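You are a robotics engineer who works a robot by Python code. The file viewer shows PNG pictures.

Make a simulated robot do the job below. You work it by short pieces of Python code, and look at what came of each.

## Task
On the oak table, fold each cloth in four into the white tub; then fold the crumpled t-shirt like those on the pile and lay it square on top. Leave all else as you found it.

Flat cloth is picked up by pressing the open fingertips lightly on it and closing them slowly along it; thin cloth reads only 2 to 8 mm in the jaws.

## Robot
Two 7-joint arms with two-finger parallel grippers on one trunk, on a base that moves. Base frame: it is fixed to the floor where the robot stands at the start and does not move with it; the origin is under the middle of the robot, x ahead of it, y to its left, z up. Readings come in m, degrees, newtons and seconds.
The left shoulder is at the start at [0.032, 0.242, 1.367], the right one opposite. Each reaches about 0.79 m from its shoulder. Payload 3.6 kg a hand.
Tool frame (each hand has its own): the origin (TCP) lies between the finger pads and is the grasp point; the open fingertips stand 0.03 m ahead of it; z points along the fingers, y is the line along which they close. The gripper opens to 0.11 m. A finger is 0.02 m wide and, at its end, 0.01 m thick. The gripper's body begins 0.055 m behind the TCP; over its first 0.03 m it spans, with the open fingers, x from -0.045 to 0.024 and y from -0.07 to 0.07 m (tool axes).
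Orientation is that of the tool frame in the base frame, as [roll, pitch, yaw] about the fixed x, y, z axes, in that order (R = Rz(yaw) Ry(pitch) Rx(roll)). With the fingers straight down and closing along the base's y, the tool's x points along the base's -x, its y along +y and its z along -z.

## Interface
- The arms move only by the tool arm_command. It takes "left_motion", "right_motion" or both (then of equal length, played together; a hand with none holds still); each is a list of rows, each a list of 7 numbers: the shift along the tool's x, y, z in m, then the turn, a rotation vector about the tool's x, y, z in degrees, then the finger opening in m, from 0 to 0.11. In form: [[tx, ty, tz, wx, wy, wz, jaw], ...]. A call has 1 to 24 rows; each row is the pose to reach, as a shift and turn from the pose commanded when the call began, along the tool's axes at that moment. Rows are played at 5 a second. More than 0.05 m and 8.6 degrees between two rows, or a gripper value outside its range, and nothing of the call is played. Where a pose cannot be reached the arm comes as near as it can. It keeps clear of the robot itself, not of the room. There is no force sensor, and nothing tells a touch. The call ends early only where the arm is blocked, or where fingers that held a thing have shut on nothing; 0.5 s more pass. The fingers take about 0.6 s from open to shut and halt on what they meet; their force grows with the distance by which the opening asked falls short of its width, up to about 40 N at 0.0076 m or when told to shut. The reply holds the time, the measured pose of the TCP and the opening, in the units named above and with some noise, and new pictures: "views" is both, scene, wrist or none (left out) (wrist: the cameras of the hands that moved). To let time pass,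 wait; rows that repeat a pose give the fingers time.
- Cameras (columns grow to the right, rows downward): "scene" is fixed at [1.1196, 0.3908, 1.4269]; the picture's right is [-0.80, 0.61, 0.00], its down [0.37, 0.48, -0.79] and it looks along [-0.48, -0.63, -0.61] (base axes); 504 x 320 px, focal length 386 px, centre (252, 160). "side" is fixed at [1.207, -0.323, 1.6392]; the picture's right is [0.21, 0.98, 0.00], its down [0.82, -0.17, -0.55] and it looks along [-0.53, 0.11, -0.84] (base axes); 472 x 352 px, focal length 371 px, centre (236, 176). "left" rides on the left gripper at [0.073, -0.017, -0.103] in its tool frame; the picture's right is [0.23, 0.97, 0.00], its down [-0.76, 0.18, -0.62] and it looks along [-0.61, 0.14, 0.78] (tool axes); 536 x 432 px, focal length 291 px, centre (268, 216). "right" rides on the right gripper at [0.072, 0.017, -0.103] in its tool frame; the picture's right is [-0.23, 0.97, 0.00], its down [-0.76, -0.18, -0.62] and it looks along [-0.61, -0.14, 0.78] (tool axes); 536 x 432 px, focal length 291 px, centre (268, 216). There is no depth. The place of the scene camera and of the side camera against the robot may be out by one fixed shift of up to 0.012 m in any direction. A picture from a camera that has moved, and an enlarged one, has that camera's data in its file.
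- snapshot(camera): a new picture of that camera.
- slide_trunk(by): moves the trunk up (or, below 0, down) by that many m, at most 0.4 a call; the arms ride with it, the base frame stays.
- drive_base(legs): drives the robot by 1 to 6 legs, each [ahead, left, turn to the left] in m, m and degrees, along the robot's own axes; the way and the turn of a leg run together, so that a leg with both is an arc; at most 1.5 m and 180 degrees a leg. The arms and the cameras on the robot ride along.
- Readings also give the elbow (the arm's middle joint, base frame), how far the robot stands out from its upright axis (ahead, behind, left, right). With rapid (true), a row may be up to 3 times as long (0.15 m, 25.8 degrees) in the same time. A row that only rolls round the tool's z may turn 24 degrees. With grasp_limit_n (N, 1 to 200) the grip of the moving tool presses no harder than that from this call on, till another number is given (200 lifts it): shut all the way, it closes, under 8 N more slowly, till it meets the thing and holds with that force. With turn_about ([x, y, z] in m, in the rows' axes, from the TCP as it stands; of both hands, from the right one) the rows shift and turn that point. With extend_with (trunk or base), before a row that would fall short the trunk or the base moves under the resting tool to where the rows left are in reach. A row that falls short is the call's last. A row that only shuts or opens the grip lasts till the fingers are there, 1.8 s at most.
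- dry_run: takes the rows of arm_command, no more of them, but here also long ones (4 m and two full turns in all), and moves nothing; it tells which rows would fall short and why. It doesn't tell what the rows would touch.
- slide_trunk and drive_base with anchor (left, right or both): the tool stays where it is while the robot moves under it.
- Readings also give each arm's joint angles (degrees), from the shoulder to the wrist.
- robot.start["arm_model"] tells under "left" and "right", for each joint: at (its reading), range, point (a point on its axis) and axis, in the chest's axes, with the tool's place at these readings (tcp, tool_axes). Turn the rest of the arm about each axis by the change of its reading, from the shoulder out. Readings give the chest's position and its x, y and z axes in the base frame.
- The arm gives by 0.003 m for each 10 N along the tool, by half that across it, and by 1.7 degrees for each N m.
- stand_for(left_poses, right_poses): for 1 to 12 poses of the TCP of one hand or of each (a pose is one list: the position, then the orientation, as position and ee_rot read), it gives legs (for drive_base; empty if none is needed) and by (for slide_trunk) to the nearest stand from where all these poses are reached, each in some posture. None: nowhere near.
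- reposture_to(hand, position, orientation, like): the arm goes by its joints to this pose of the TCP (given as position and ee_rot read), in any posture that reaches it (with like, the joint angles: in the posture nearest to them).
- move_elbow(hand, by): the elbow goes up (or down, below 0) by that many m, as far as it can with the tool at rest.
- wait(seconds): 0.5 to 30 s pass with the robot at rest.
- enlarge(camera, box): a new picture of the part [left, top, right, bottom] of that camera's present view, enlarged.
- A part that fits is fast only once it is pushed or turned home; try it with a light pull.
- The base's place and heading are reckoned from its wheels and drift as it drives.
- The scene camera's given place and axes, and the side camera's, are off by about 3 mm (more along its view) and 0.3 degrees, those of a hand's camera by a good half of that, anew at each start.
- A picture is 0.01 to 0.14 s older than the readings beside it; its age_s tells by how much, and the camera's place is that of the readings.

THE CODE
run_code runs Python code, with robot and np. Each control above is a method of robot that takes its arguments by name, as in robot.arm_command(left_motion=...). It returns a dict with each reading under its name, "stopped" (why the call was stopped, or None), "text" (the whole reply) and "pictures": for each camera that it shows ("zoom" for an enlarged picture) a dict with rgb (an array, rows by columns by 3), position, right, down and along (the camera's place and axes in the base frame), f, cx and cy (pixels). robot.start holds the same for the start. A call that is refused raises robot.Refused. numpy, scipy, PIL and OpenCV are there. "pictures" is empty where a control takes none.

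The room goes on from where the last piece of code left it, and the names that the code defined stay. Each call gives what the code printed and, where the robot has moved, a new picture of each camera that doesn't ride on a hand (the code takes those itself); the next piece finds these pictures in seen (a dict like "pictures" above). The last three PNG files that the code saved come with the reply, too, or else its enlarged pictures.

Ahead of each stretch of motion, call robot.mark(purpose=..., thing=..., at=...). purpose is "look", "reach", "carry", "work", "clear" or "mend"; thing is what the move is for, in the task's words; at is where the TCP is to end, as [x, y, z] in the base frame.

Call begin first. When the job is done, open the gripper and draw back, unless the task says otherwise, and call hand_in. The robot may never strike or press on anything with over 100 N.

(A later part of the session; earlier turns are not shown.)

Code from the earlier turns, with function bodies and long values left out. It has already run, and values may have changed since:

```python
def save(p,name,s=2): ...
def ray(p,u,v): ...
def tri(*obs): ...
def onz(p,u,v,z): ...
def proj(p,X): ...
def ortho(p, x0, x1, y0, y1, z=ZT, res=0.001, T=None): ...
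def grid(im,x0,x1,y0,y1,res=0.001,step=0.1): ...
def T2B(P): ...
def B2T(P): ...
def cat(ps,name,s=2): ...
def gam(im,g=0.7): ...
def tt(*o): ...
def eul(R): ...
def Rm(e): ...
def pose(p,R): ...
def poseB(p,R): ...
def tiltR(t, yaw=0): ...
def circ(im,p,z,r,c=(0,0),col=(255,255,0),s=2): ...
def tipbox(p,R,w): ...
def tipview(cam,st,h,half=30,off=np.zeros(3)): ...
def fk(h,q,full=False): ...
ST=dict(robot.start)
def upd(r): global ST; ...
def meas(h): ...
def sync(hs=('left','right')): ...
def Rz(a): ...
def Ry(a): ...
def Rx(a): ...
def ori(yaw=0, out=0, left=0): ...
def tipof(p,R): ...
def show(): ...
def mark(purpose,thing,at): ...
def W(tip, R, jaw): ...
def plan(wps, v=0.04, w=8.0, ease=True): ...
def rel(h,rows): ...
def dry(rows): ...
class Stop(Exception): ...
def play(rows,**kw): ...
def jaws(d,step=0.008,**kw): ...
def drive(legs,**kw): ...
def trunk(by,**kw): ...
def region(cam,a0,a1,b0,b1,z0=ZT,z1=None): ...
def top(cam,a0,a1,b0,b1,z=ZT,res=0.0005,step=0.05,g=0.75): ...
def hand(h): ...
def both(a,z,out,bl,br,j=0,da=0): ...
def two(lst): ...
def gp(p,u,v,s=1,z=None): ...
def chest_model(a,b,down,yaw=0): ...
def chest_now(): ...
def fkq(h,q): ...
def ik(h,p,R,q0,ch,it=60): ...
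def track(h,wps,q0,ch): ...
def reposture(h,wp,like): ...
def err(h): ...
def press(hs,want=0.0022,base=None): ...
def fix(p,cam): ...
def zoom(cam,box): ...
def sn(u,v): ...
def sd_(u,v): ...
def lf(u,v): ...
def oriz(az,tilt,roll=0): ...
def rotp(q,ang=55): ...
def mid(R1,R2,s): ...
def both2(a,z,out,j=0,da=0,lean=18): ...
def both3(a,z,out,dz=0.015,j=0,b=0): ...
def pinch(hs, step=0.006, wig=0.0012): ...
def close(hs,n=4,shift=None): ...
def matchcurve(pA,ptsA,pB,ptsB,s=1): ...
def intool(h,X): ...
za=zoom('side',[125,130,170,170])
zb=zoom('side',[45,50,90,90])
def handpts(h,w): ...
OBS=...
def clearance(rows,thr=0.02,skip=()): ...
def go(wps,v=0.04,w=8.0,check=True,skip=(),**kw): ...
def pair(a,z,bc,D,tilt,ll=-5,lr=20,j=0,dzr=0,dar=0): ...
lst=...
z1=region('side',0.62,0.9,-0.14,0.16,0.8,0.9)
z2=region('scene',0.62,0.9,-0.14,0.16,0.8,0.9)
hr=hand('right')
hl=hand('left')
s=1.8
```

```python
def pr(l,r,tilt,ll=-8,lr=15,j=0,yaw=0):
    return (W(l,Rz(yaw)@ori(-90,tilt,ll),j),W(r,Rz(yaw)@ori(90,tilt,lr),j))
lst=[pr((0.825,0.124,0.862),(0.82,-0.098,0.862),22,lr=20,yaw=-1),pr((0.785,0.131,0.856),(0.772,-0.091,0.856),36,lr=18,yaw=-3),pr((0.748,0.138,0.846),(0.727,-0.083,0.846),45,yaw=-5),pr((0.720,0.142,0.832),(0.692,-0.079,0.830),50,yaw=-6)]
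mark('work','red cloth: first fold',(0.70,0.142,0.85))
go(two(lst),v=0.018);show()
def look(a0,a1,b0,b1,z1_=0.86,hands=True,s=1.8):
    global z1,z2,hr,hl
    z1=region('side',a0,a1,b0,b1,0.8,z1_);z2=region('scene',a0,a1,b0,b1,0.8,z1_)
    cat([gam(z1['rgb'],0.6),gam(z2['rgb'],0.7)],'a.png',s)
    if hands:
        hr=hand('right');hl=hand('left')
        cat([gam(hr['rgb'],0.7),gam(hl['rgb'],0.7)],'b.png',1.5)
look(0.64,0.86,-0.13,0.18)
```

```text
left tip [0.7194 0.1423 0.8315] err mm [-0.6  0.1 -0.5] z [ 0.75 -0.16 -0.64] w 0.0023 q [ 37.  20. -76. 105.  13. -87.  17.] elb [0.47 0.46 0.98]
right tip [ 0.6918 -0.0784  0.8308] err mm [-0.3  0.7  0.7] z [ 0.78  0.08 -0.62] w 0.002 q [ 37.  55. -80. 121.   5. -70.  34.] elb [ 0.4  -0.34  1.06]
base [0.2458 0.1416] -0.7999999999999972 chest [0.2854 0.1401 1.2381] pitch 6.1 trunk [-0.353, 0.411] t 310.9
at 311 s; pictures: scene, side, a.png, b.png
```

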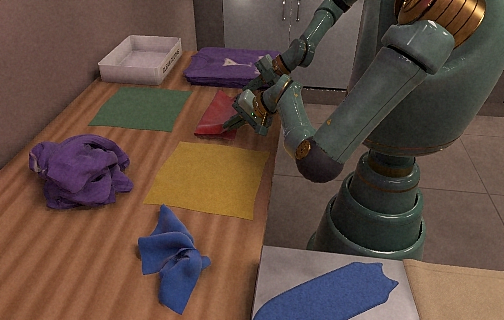

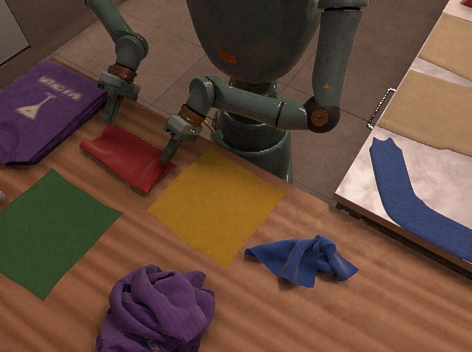

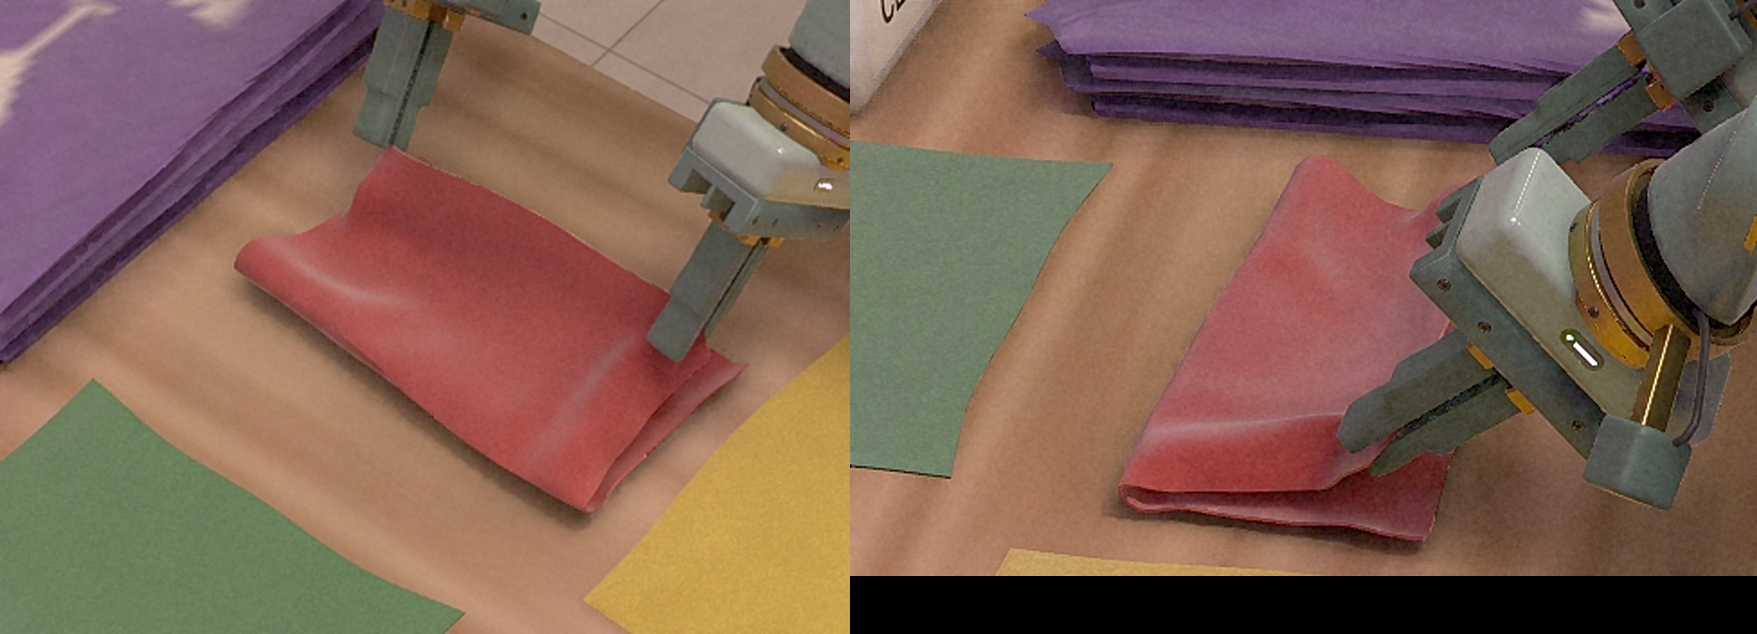

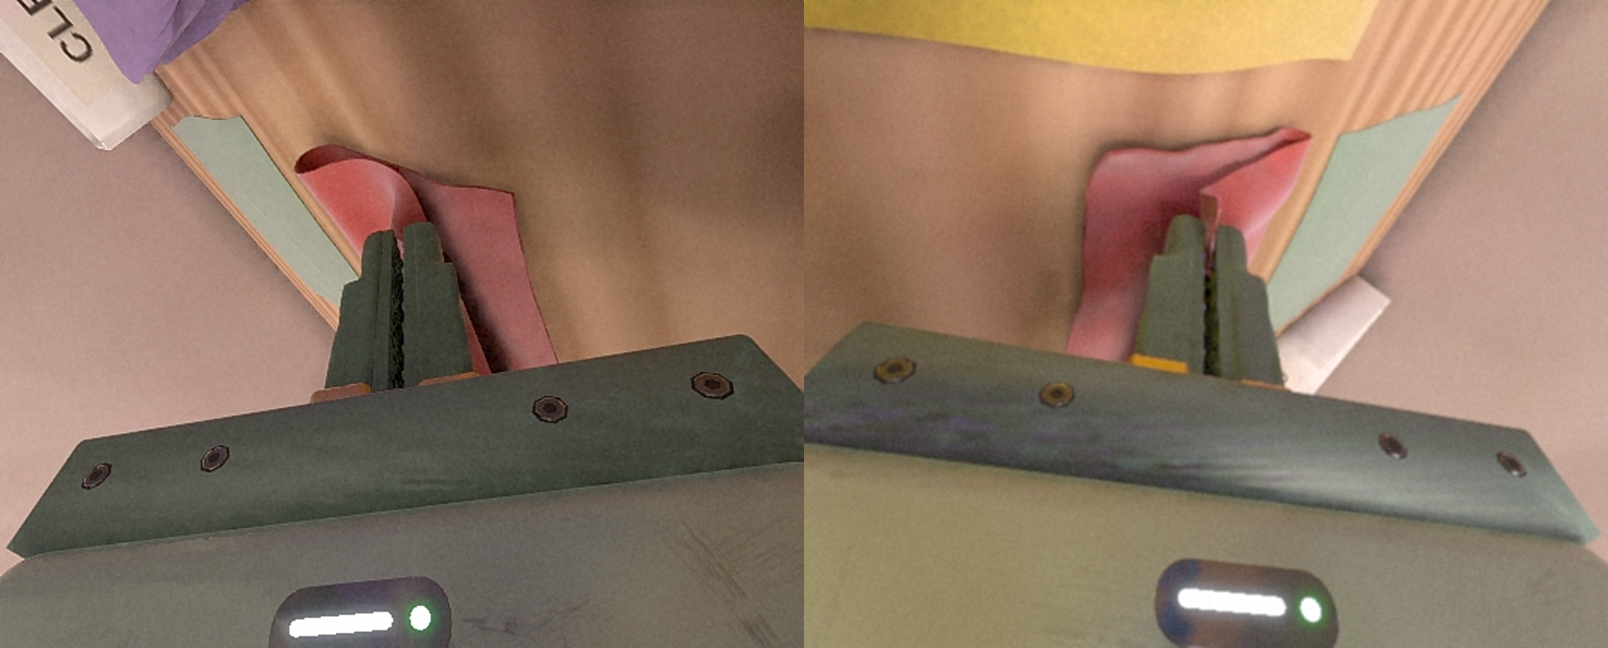

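```python
s=1.8
print('fold left',tt((z1,590/s,510/s),(z2,(1120-850)/s,490/s)),tt((z1,590/s,510/s),(hl,(1310-804)/1.5,135/1.5)))
print('fold right',tt((z1,234/s,263/s),(hr,298/1.5,158/1.5)))
print('low left',tt((z1,748/s,366/s),(z2,(1423-850)/s,538/s)),gp(hl,1100-804,152,1.5,0.808))
print('low right',gp(hr,514,193,1.5,0.802))
```

```text
fold left (array([0.8052, 0.1555, 0.8144]), array([0.0005, 0.0005])) (array([0.8051, 0.1575, 0.8127]), array([0.0031, 0.0031]))
fold right (array([ 0.79  , -0.1032,  0.8123]), array([0.0046, 0.0046]))
low left (array([0.69  , 0.1633, 0.808 ]), array([0.0002, 0.0002])) [0.6886 0.1738 0.808 ]
low right [ 0.6622 -0.0838  0.802 ]
at 311 s; pictures: none, as the robot has not moved
```

```python
go(two([pr((0.717,0.146,0.827),(0.685,-0.078,0.822),54,yaw=-6)]),v=0.01)
mark('clear','red cloth',(0.65,0.15,0.85))
go(two([pr((0.717,0.146,0.828),(0.685,-0.078,0.823),54,yaw=-6,j=0.016)]),v=0.01)
go(two([pr((0.695,0.148,0.831),(0.665,-0.076,0.826),54,yaw=-6,j=0.018),pr((0.665,0.155,0.85),(0.640,-0.074,0.845),48,yaw=-6,j=0.02)]),v=0.012)
look(0.64,0.86,-0.13,0.18)
```

```text
clearance {('left', 'table'): (0.017, 1), ('right', 'table'): (0.009, 1)}
clearance {('left', 'table'): (0.018, 0), ('right', 'table'): (0.01, 0)}
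clearance {('left', 'table'): (0.02, 0), ('right', 'table'): (0.012, 0)}
at 315 s; pictures: scene, side, a.png, b.png
```

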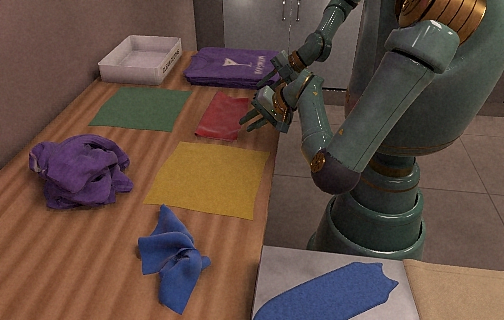

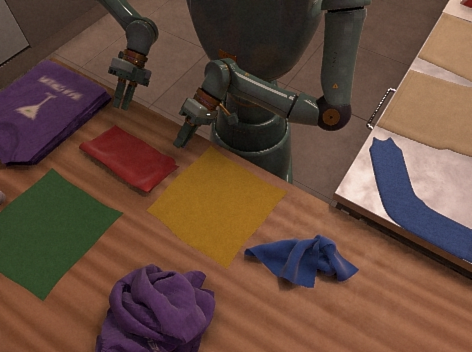

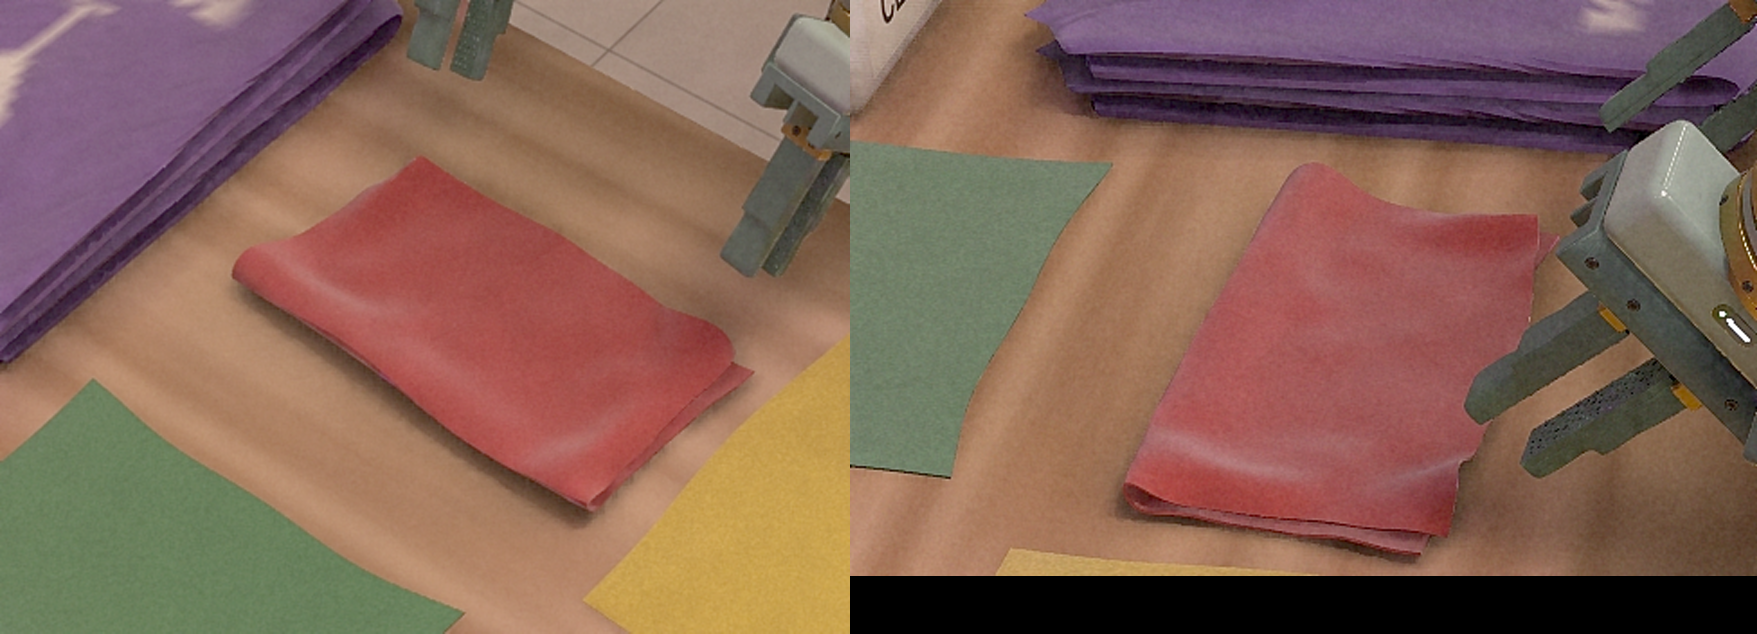

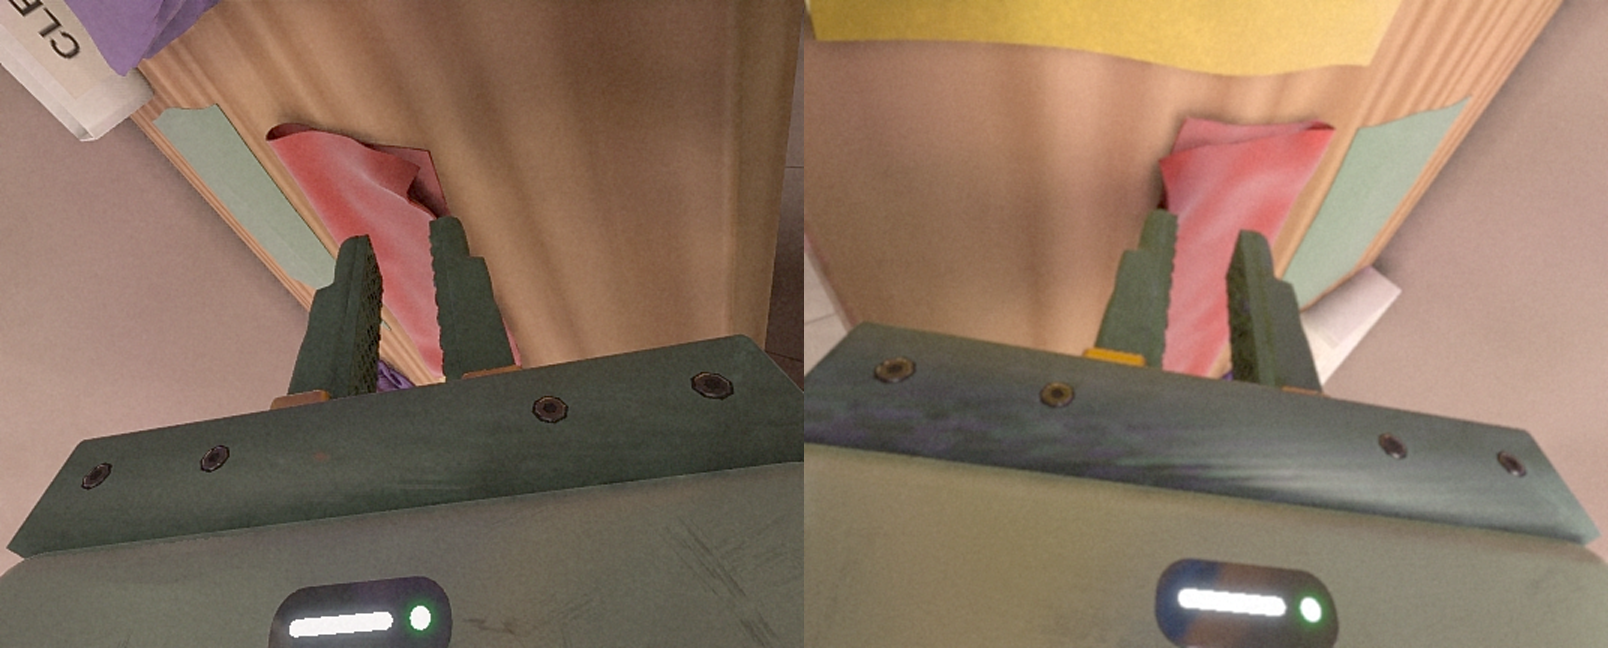

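```python
s=1.8
for n,(u,v,z) in {'fold right':(233,270,0.812),'near right':(420,156,0.812),'near left':(754,372,0.803),'near left top':(733,360,0.81),'fold left':(593,511,0.81)}.items(): print(n,gp(z1,u,v,s,z))
cat([top('side',0.52,0.88,-0.18,0.2,z=0.808)],'a.png',1)
```

```text
fold right [ 0.7944 -0.1061  0.812 ]
near right [ 0.6795 -0.0777  0.812 ]
near left [0.6892 0.1658 0.803 ]
near left top [0.6925 0.1556 0.81  ]
fold left [0.8029 0.1542 0.81  ]
at 315 s; pictures: a.png
```

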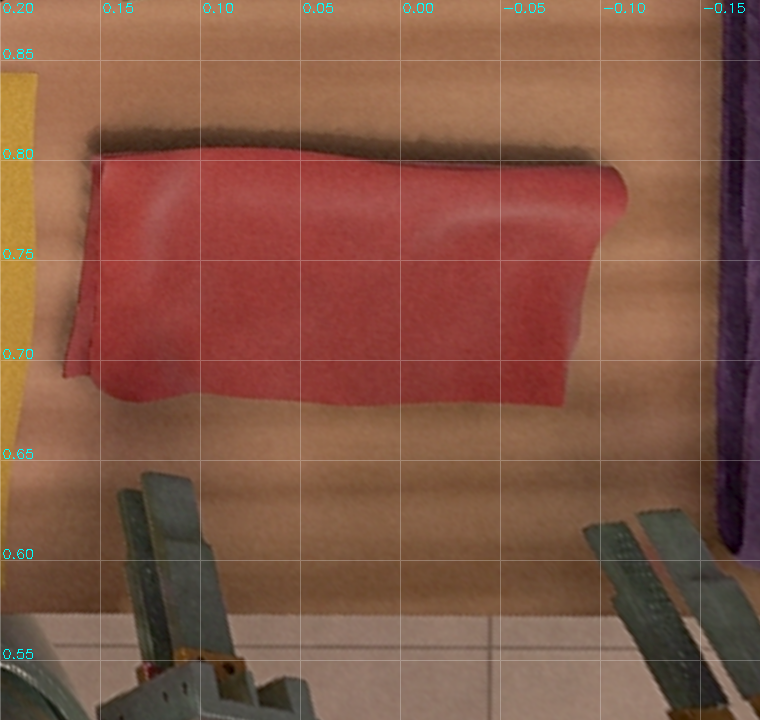

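```python
c0=np.array([0.741,0.034]);c1=np.array([0.657,-0.045])
wr=[W((0.68,-0.03,0.875),ori(125,20,5),0.06),W((c0[0],c0[1],0.835),ori(178),0.10),W((c0[0],c0[1],0.8015),ori(178),0.10)]
wl=[W((0.67,0.22,0.90),ori(-90,30,-20),0.03),W((0.69,0.27,0.93),ori(-90,15,-30),0.04),W((0.69,0.27,0.93),ori(-90,15,-30),0.04)]
ch=chest_now();track('right',wr+[W((c1[0],c1[1],0.8015),ori(90),0.10)],np.array(ST['right_joint angles']),ch)
mark('reach','red cloth: turn the strip',(c0[0],c0[1],0.83))
go({'left':wl,'right':wr},v=[0.03,0.03,0.012]);show()
press(['right'],0.0015)
look(0.64,0.86,-0.13,0.18)
```

```text
[ 0.68  -0.03   0.875] [ 66.  47. -87. 121.  71. -89. -21.] err 0.000 elb [ 0.5  -0.31  1.12]
   [0.741 0.034 0.835] [ 74.  22. -91.  80.  99. -93. -90.] err 0.000 elb [ 0.58 -0.19  1.13]
   [0.741 0.034 0.802] [ 71.  20. -91.  76.  95. -89. -94.] err 0.000 elb [ 0.57 -0.19  1.11]
   [ 0.657 -0.045  0.802] [ 70.  40. -96. 103.  89. -86.   2.] err 0.000 elb [ 0.53 -0.28  1.12]
left tip [0.69   0.2707 0.9296] err mm [ 0.1  0.6 -0.4] z [ 0.26 -0.48 -0.84] w 0.0383 q [ 43.  50. -50. 121.  86. -80.  -6.] elb [0.46 0.6  1.07]
right tip [0.7401 0.0355 0.8022] err mm [-0.9  1.5  0.7] z [ 0. -0. -1.] w 0.1 q [ 69.  20. -89.  76.  94. -91. -93.] elb [ 0.57 -0.19  1.1 ]
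base [0.2458 0.1416] -0.7999999999999972 chest [0.285  0.1403 1.2392] pitch 6.0 trunk [-0.353, 0.411] t 318.6
press {'right': (np.float64(0.7989), np.float64(0.9))}
at 320 s; pictures: scene, side, a.png, b.png
```

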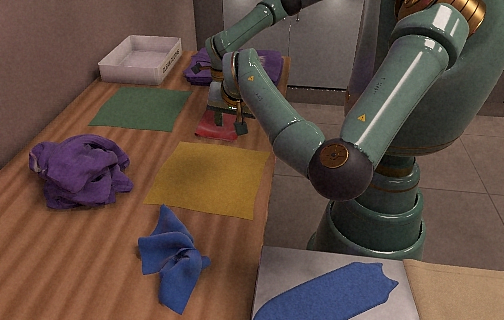

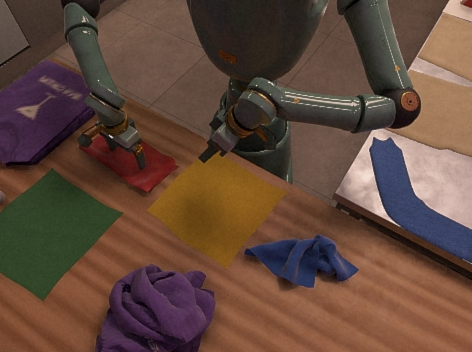

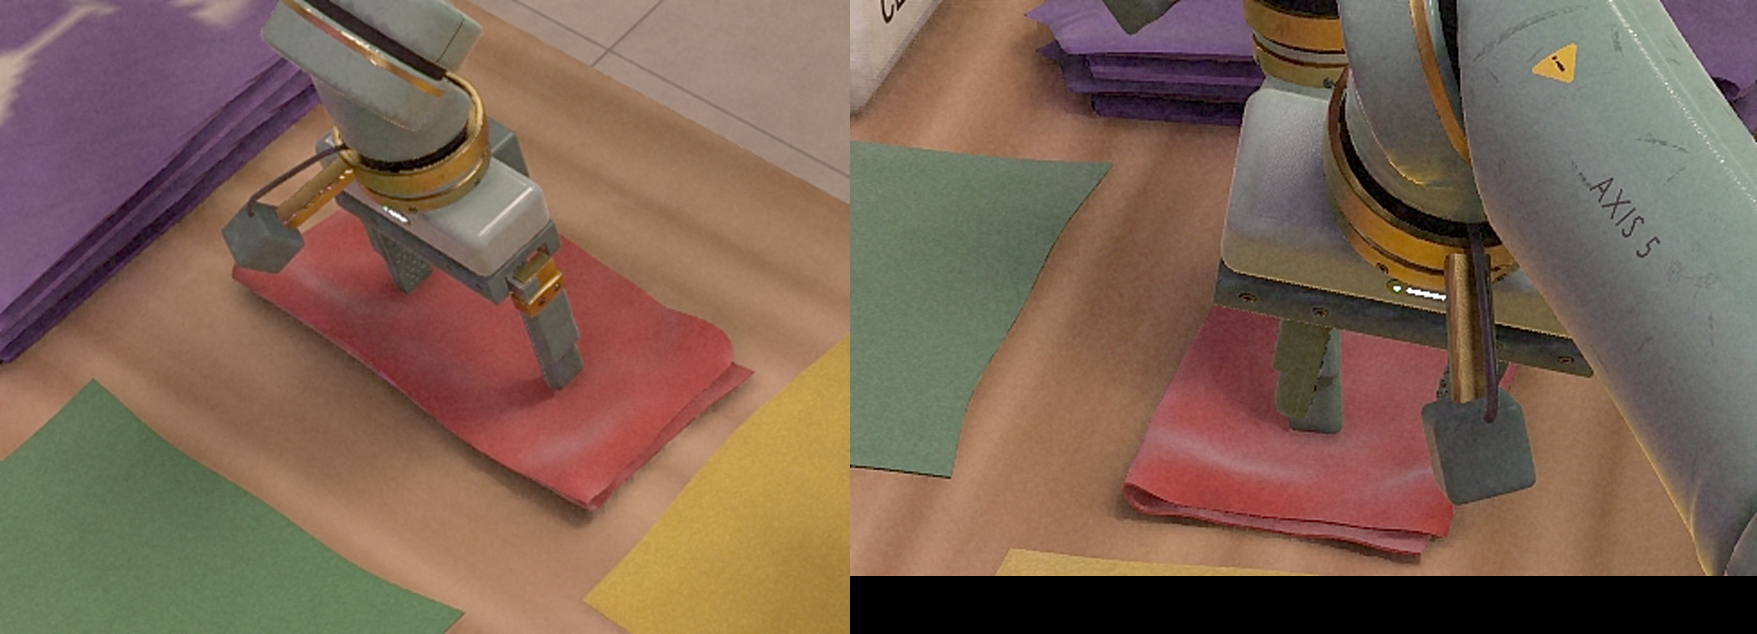

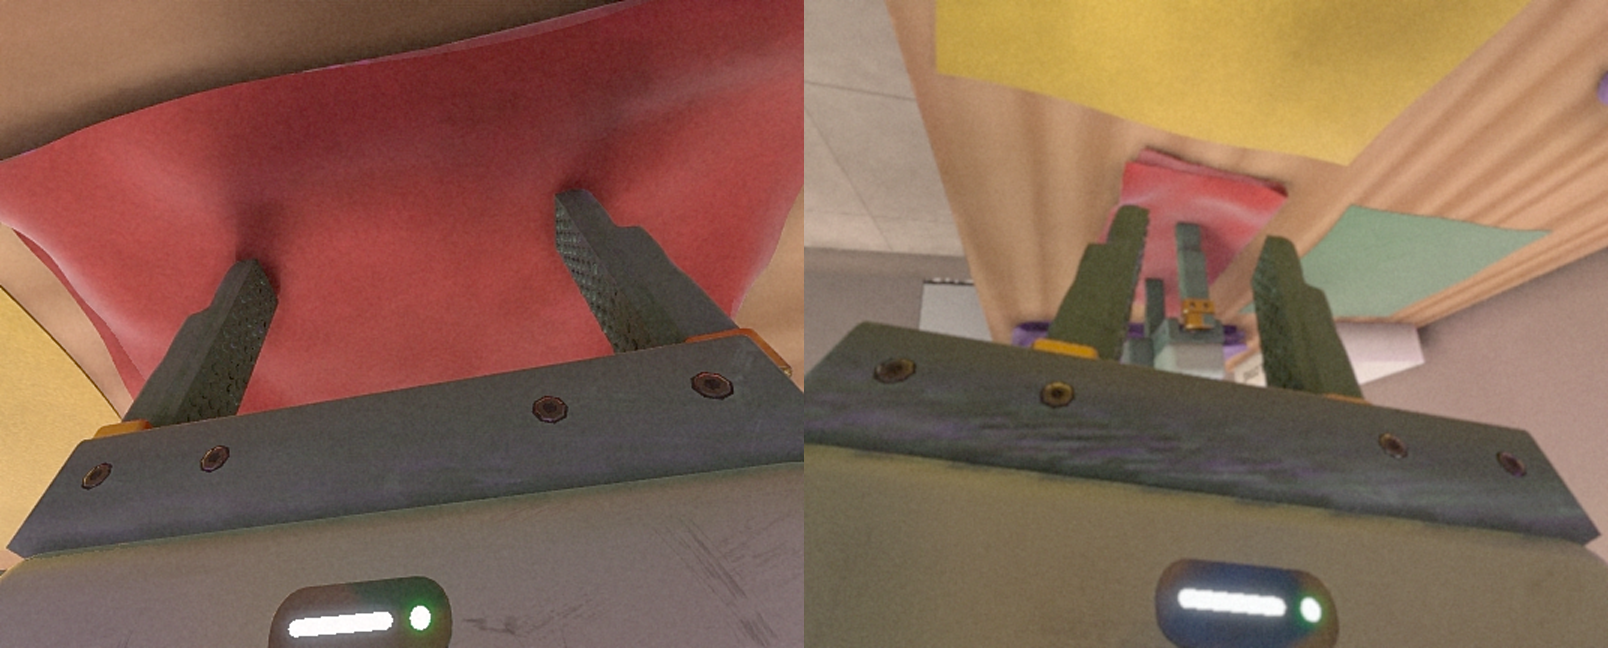

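```python
zc=0.7981
def dragpath(c0,c1,y0,y1,z,j,ss): return [W((*(c0+(c1-c0)*s_),z),ori(y0+(y1-y0)*s_),j) for s_ in ss]
mark('work','red cloth: turn the strip and slide its end over the edge',(c1[0],c1[1],0.83))
go({'right':dragpath(c0,c1,178,90,zc,0.10,(0.04,0.5))},v=0.015,w=6);show()
look(0.56,0.86,-0.15,0.15,hands=False)
```

```text
left tip [0.6899 0.2707 0.9295] err mm [-0.   0.6 -0.5] z [ 0.26 -0.48 -0.84] w 0.0383 q [ 43.  50. -50. 121.  86. -80.  -6.] elb [0.46 0.6  1.07]
right tip [ 0.6984 -0.0046  0.7991] err mm [-0.7  1.   1. ] z [ 0. -0. -1.] w 0.1 q [ 69.  30. -92.  91.  92. -90. -44.] elb [ 0.55 -0.24  1.11]
base [0.2458 0.1416] -0.7999999999999972 chest [0.2849 0.1404 1.2392] pitch 6.0 trunk [-0.353, 0.411] t 322.5
at 322 s; pictures: scene, side, a.png
```

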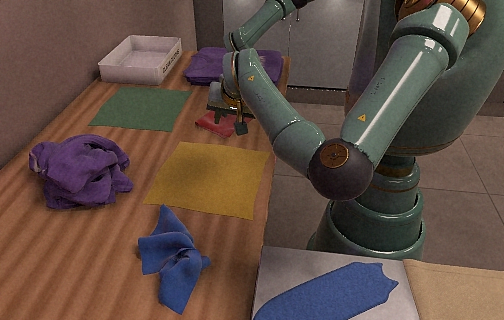

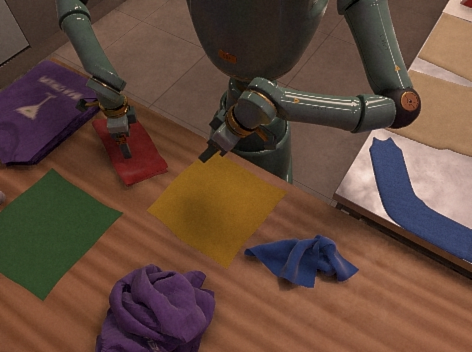

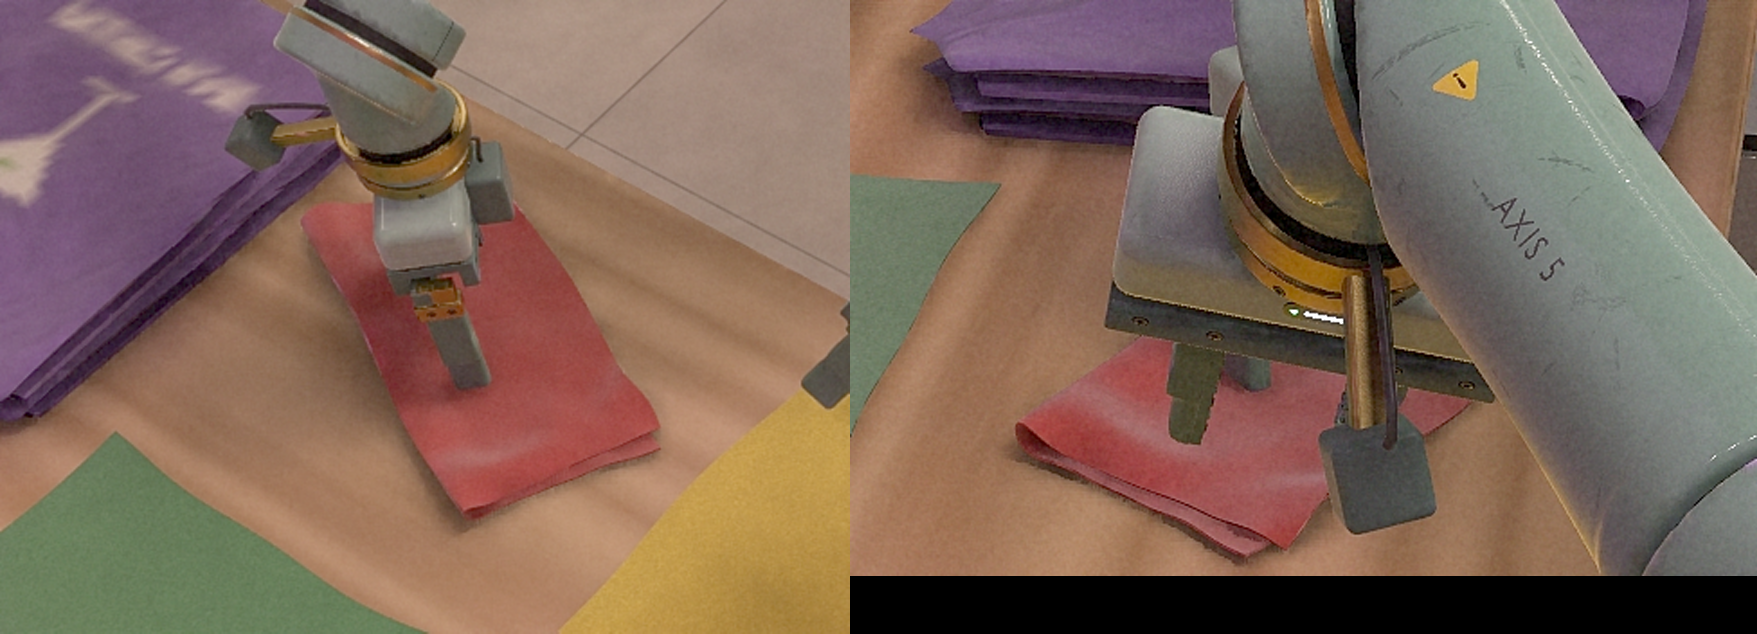

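```python
go({'right':dragpath(c0,c1,178,90,zc,0.10,(1,))},v=0.015,w=6);show()
look(0.5,0.82,-0.15,0.1)
cat([top(hr,0.5,0.8,-0.16,0.06,z=0.803),top('side',0.5,0.82,-0.16,0.06,z=0.803)],'c.png',1)
```

```text
left tip [0.6899 0.2706 0.9295] err mm [-0.1  0.5 -0.5] z [ 0.26 -0.48 -0.84] w 0.0383 q [ 43.  50. -50. 121.  86. -80.  -6.] elb [0.46 0.6  1.07]
right tip [ 0.6564 -0.0441  0.7998] err mm [-0.7  0.9  1.7] z [ 0. -0. -1.] w 0.1 q [ 67.  40. -93. 103.  88. -89.   2.] elb [ 0.52 -0.28  1.11]
base [0.2458 0.1416] -0.7999999999999972 chest [0.2848 0.1402 1.2392] pitch 6.0 trunk [-0.353, 0.411] t 324.5
at 325 s; pictures: scene, side, a.png, b.png, c.png
```

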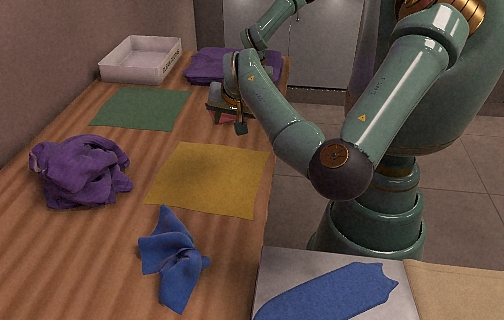

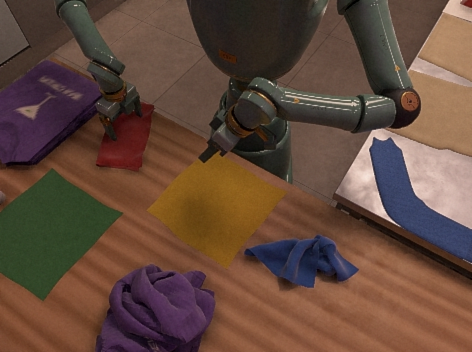

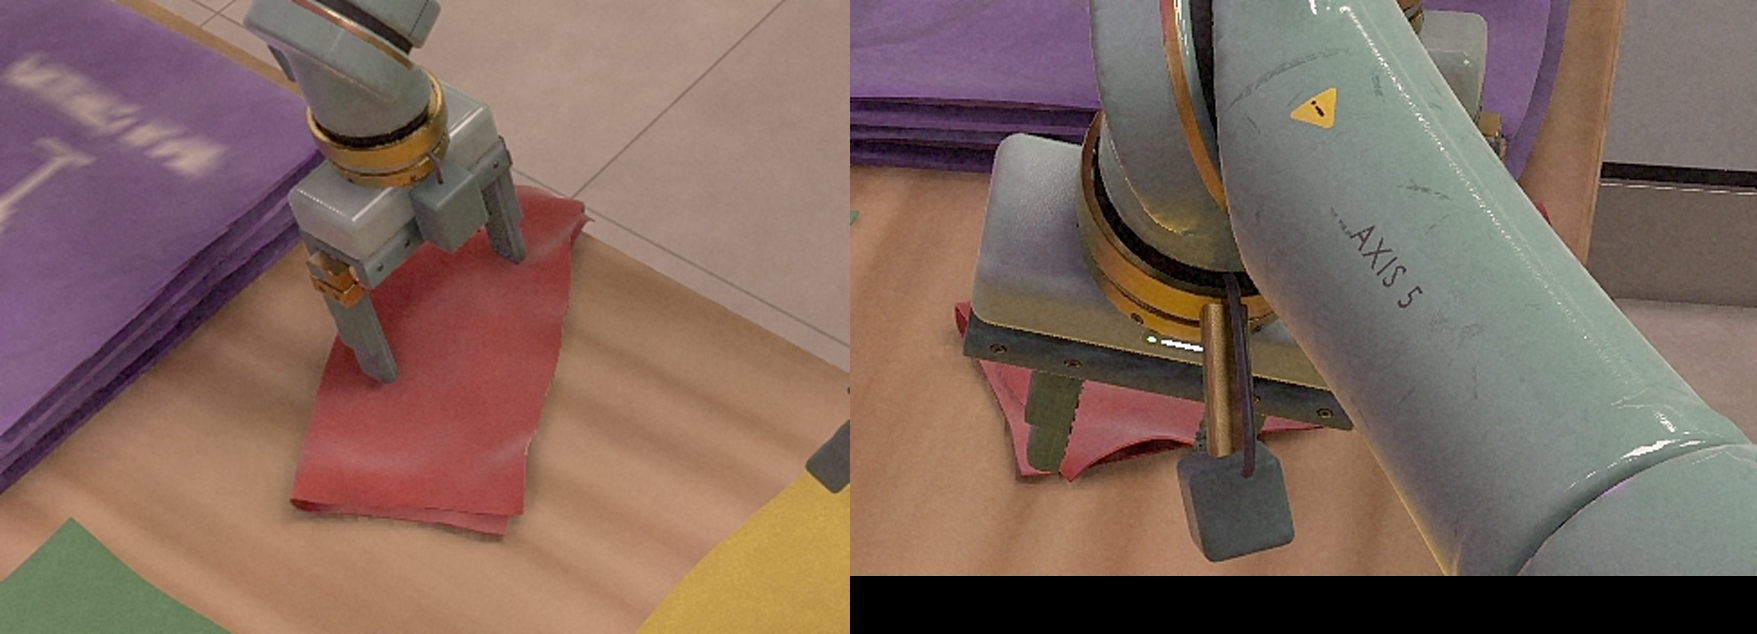

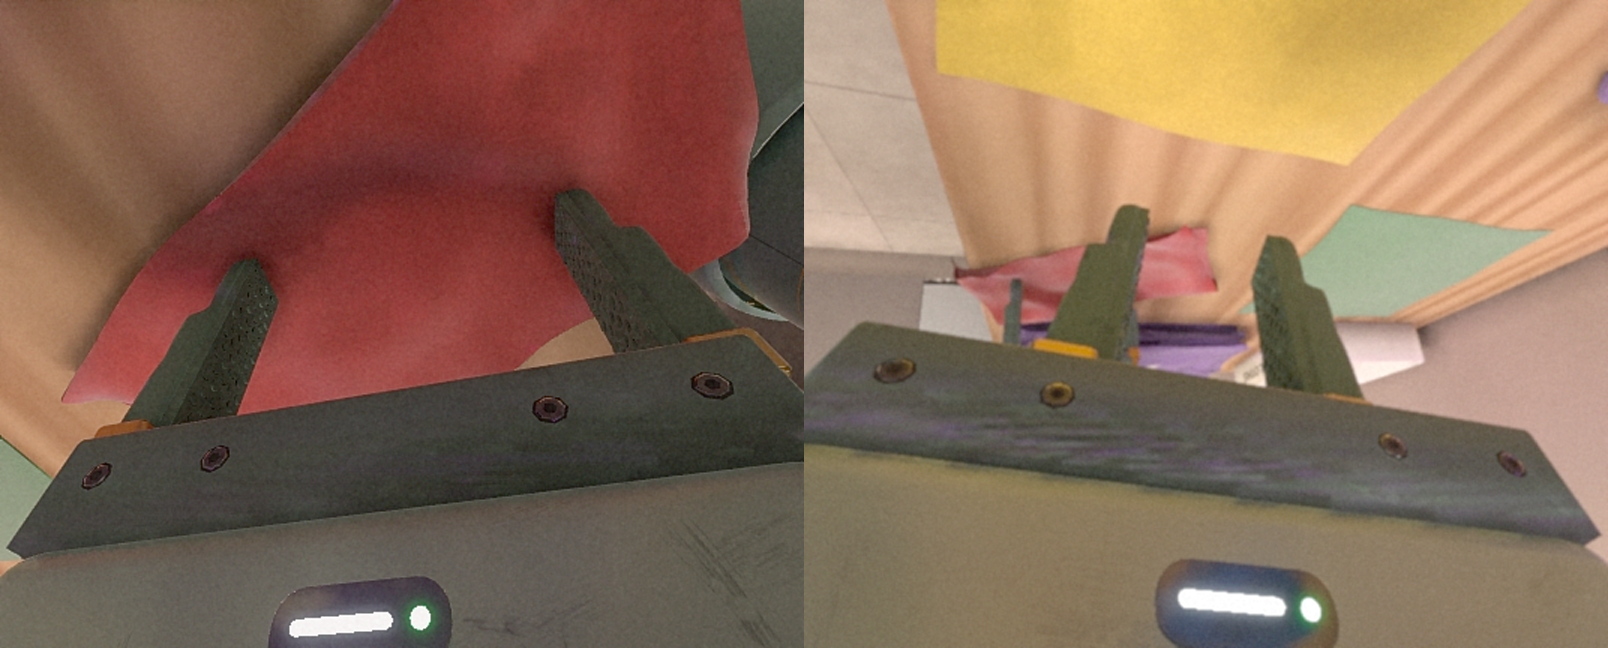

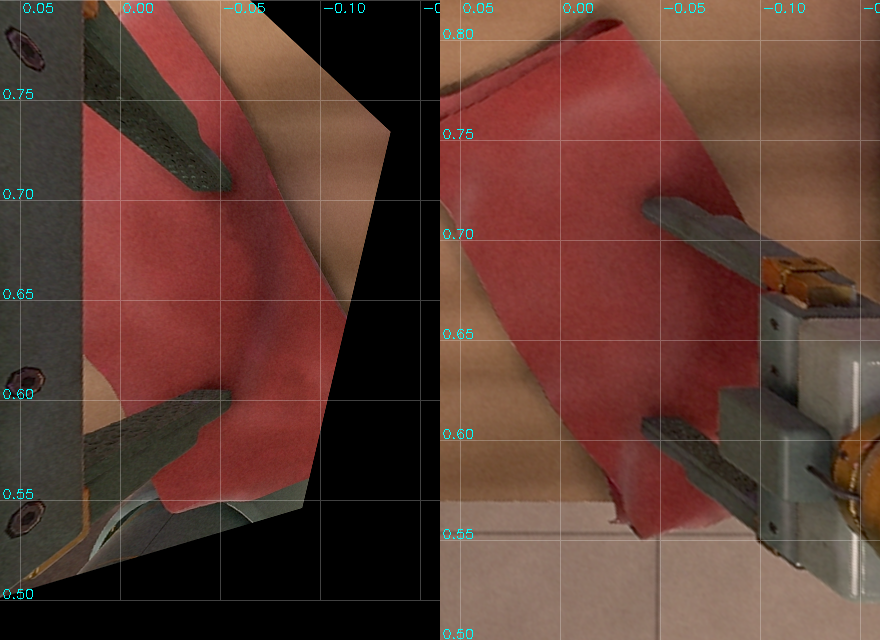

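```python
go({'right':[W((0.657,-0.045,0.7973),ori(90,-0.8),0.10),W((0.637,-0.050,0.7973),ori(78,-0.8),0.10)]},v=0.006,w=3);show()
look(0.5,0.82,-0.15,0.1)
cat([top(hr,0.5,0.8,-0.16,0.06,z=0.806),top('side',0.5,0.82,-0.18,0.1,z=0.806)],'c.png',1)
```

```text
left tip [0.6898 0.2707 0.9296] err mm [-0.2  0.6 -0.4] z [ 0.26 -0.48 -0.84] w 0.0383 q [ 43.  50. -50. 121.  86. -80.  -6.] elb [0.46 0.6  1.07]
right tip [ 0.6368 -0.0487  0.7993] err mm [-0.2  1.3  2. ] z [-0.01  0.   -1.  ] w 0.1 q [ 66.  42. -94. 106.  88. -89.  16.] elb [ 0.51 -0.29  1.11]
base [0.2458 0.1416] -0.7999999999999972 chest [0.2847 0.1403 1.2392] pitch 6.0 trunk [-0.353, 0.411] t 325.8
at 326 s; pictures: scene, side, a.png, b.png, c.png
```

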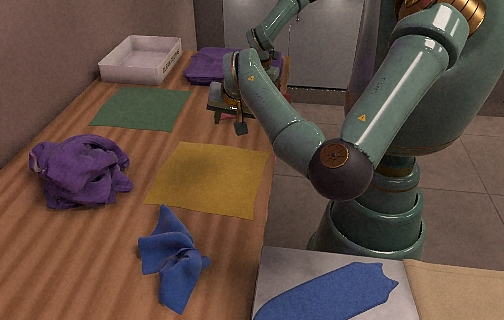

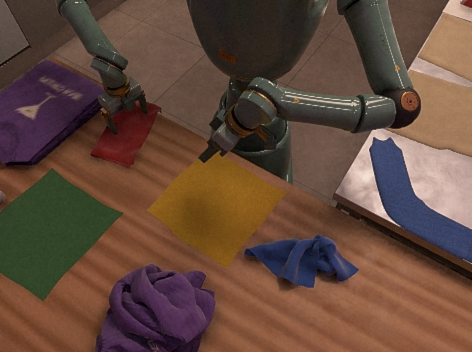

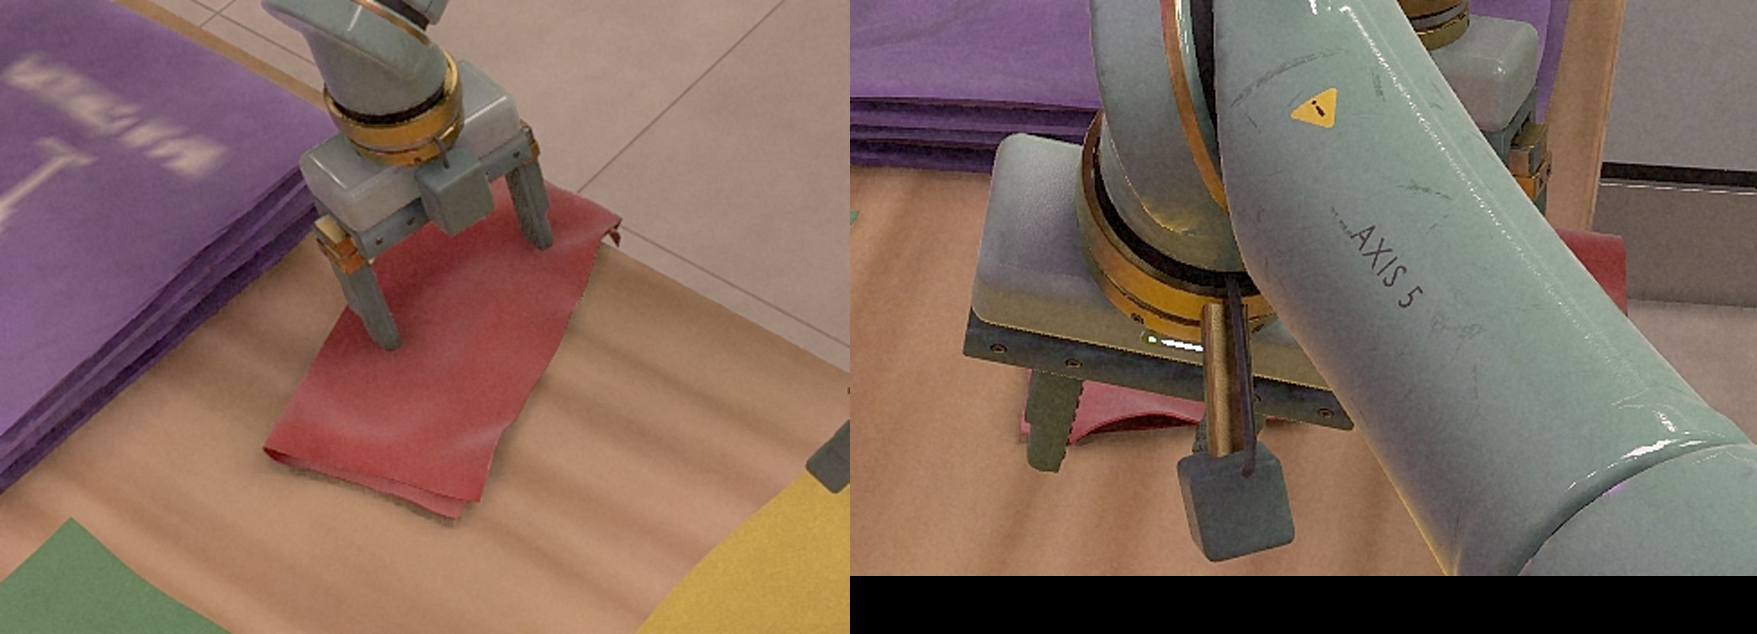

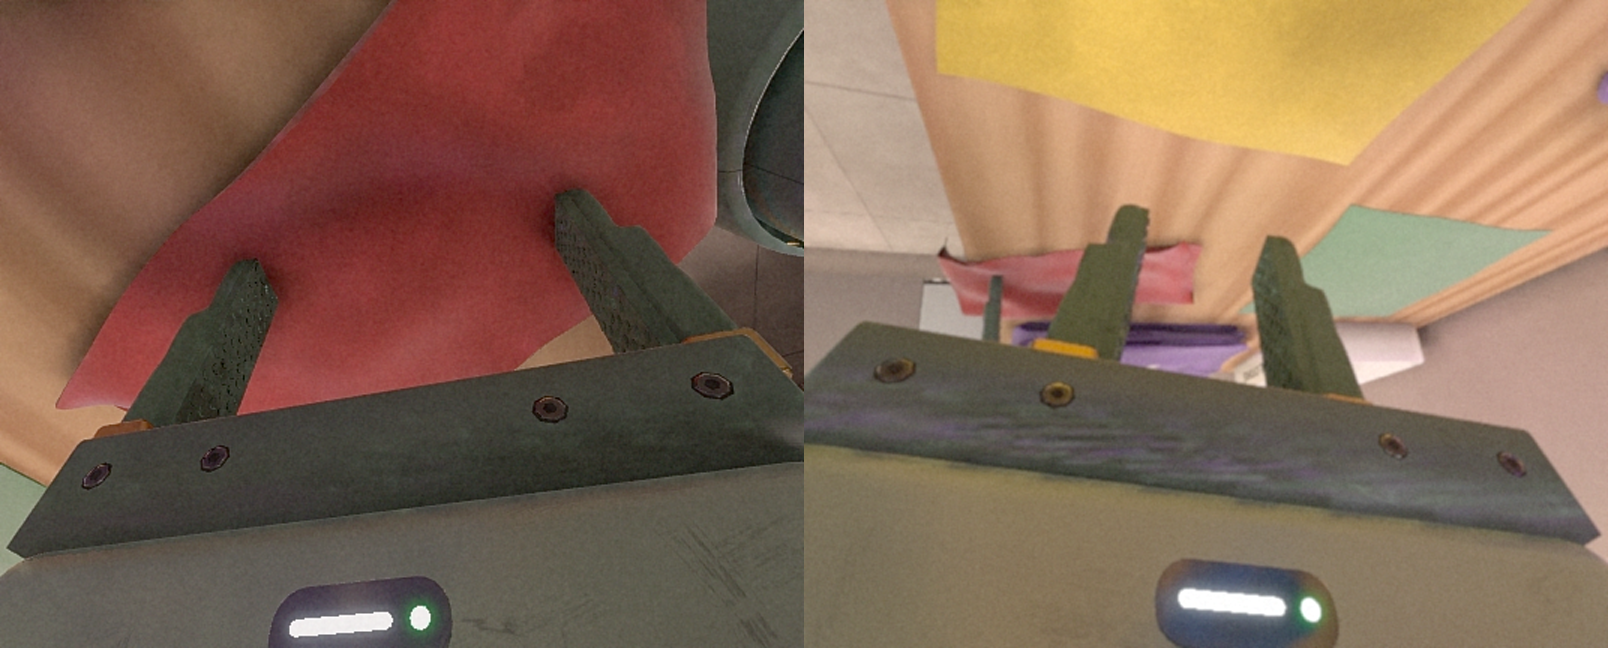

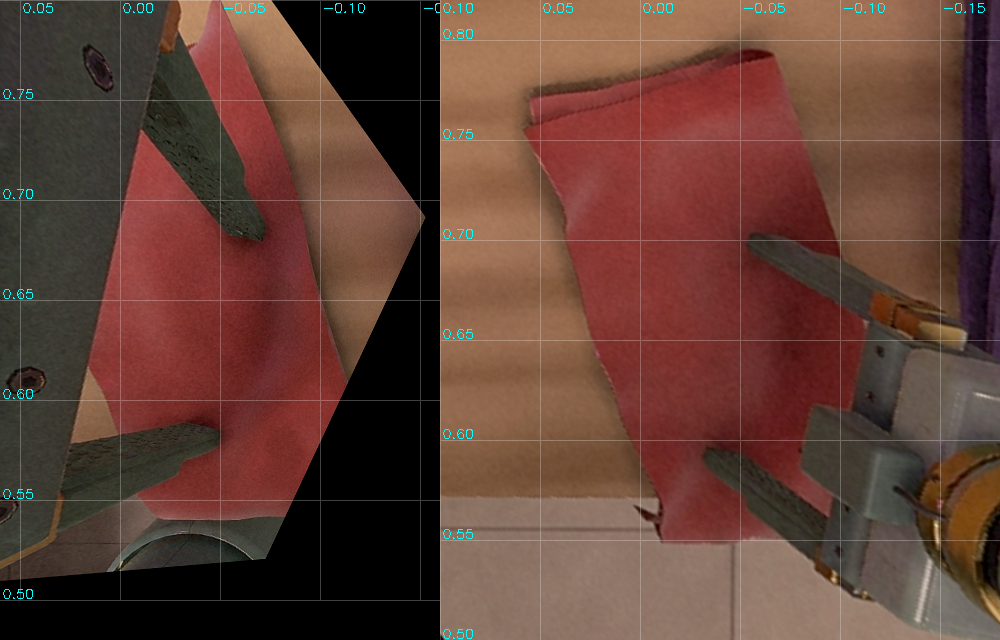

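```python
Rg=oriz(18,62,90)
wr=[W((0.636,-0.050,0.835),ori(80,3),0.09),W((0.565,-0.06,0.865),oriz(18,32,75),0.06),W((0.508,-0.078,0.818),Rg,0.045)]
track('right',wr+[W((0.55,-0.065,0.797),Rg,0.04)],np.array(ST['right_joint angles']),ch)
mark('reach','red cloth: end of the strip',(0.525,-0.073,0.81))
go({'right':wr},v=0.03);show()
look(0.48,0.82,-0.15,0.1)
```

```text
[ 0.636 -0.05   0.835] [ 69.  45. -93. 114.  88. -92.  19.] err 0.000 elb [ 0.51 -0.31  1.13]
   [ 0.565 -0.06   0.865] [ 54.  64. -99. 144.  32. -82.  24.] err 0.000 elb [ 0.41 -0.37  1.13]
   [ 0.508 -0.078  0.818] [  28.   65. -110.  127.  -44.  -79.   44.] err 0.000 elb [ 0.34 -0.37  1.09]
   [ 0.55  -0.065  0.797] [  32.   60. -107.  122.  -39.  -74.   43.] err 0.000 elb [ 0.37 -0.36  1.07]
left tip [0.6897 0.2701 0.9301] err mm [-0.3  0.1  0.1] z [ 0.26 -0.48 -0.84] w 0.0383 q [ 43.  50. -50. 121.  86. -80.  -6.] elb [0.46 0.6  1.07]
right tip [ 0.507  -0.0765  0.8178] err mm [-1.1  1.5 -0.4] z [ 0.84  0.27 -0.46] w 0.0449 q [  29.   64. -112.  127.  -43.  -80.   46.] elb [ 0.35 -0.37  1.09]
base [0.2458 0.1416] -0.7999999999999972 chest [0.2847 0.1401 1.2393] pitch 6.0 trunk [-0.353, 0.411] t 328.9
at 329 s; pictures: scene, side, a.png, b.png
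```

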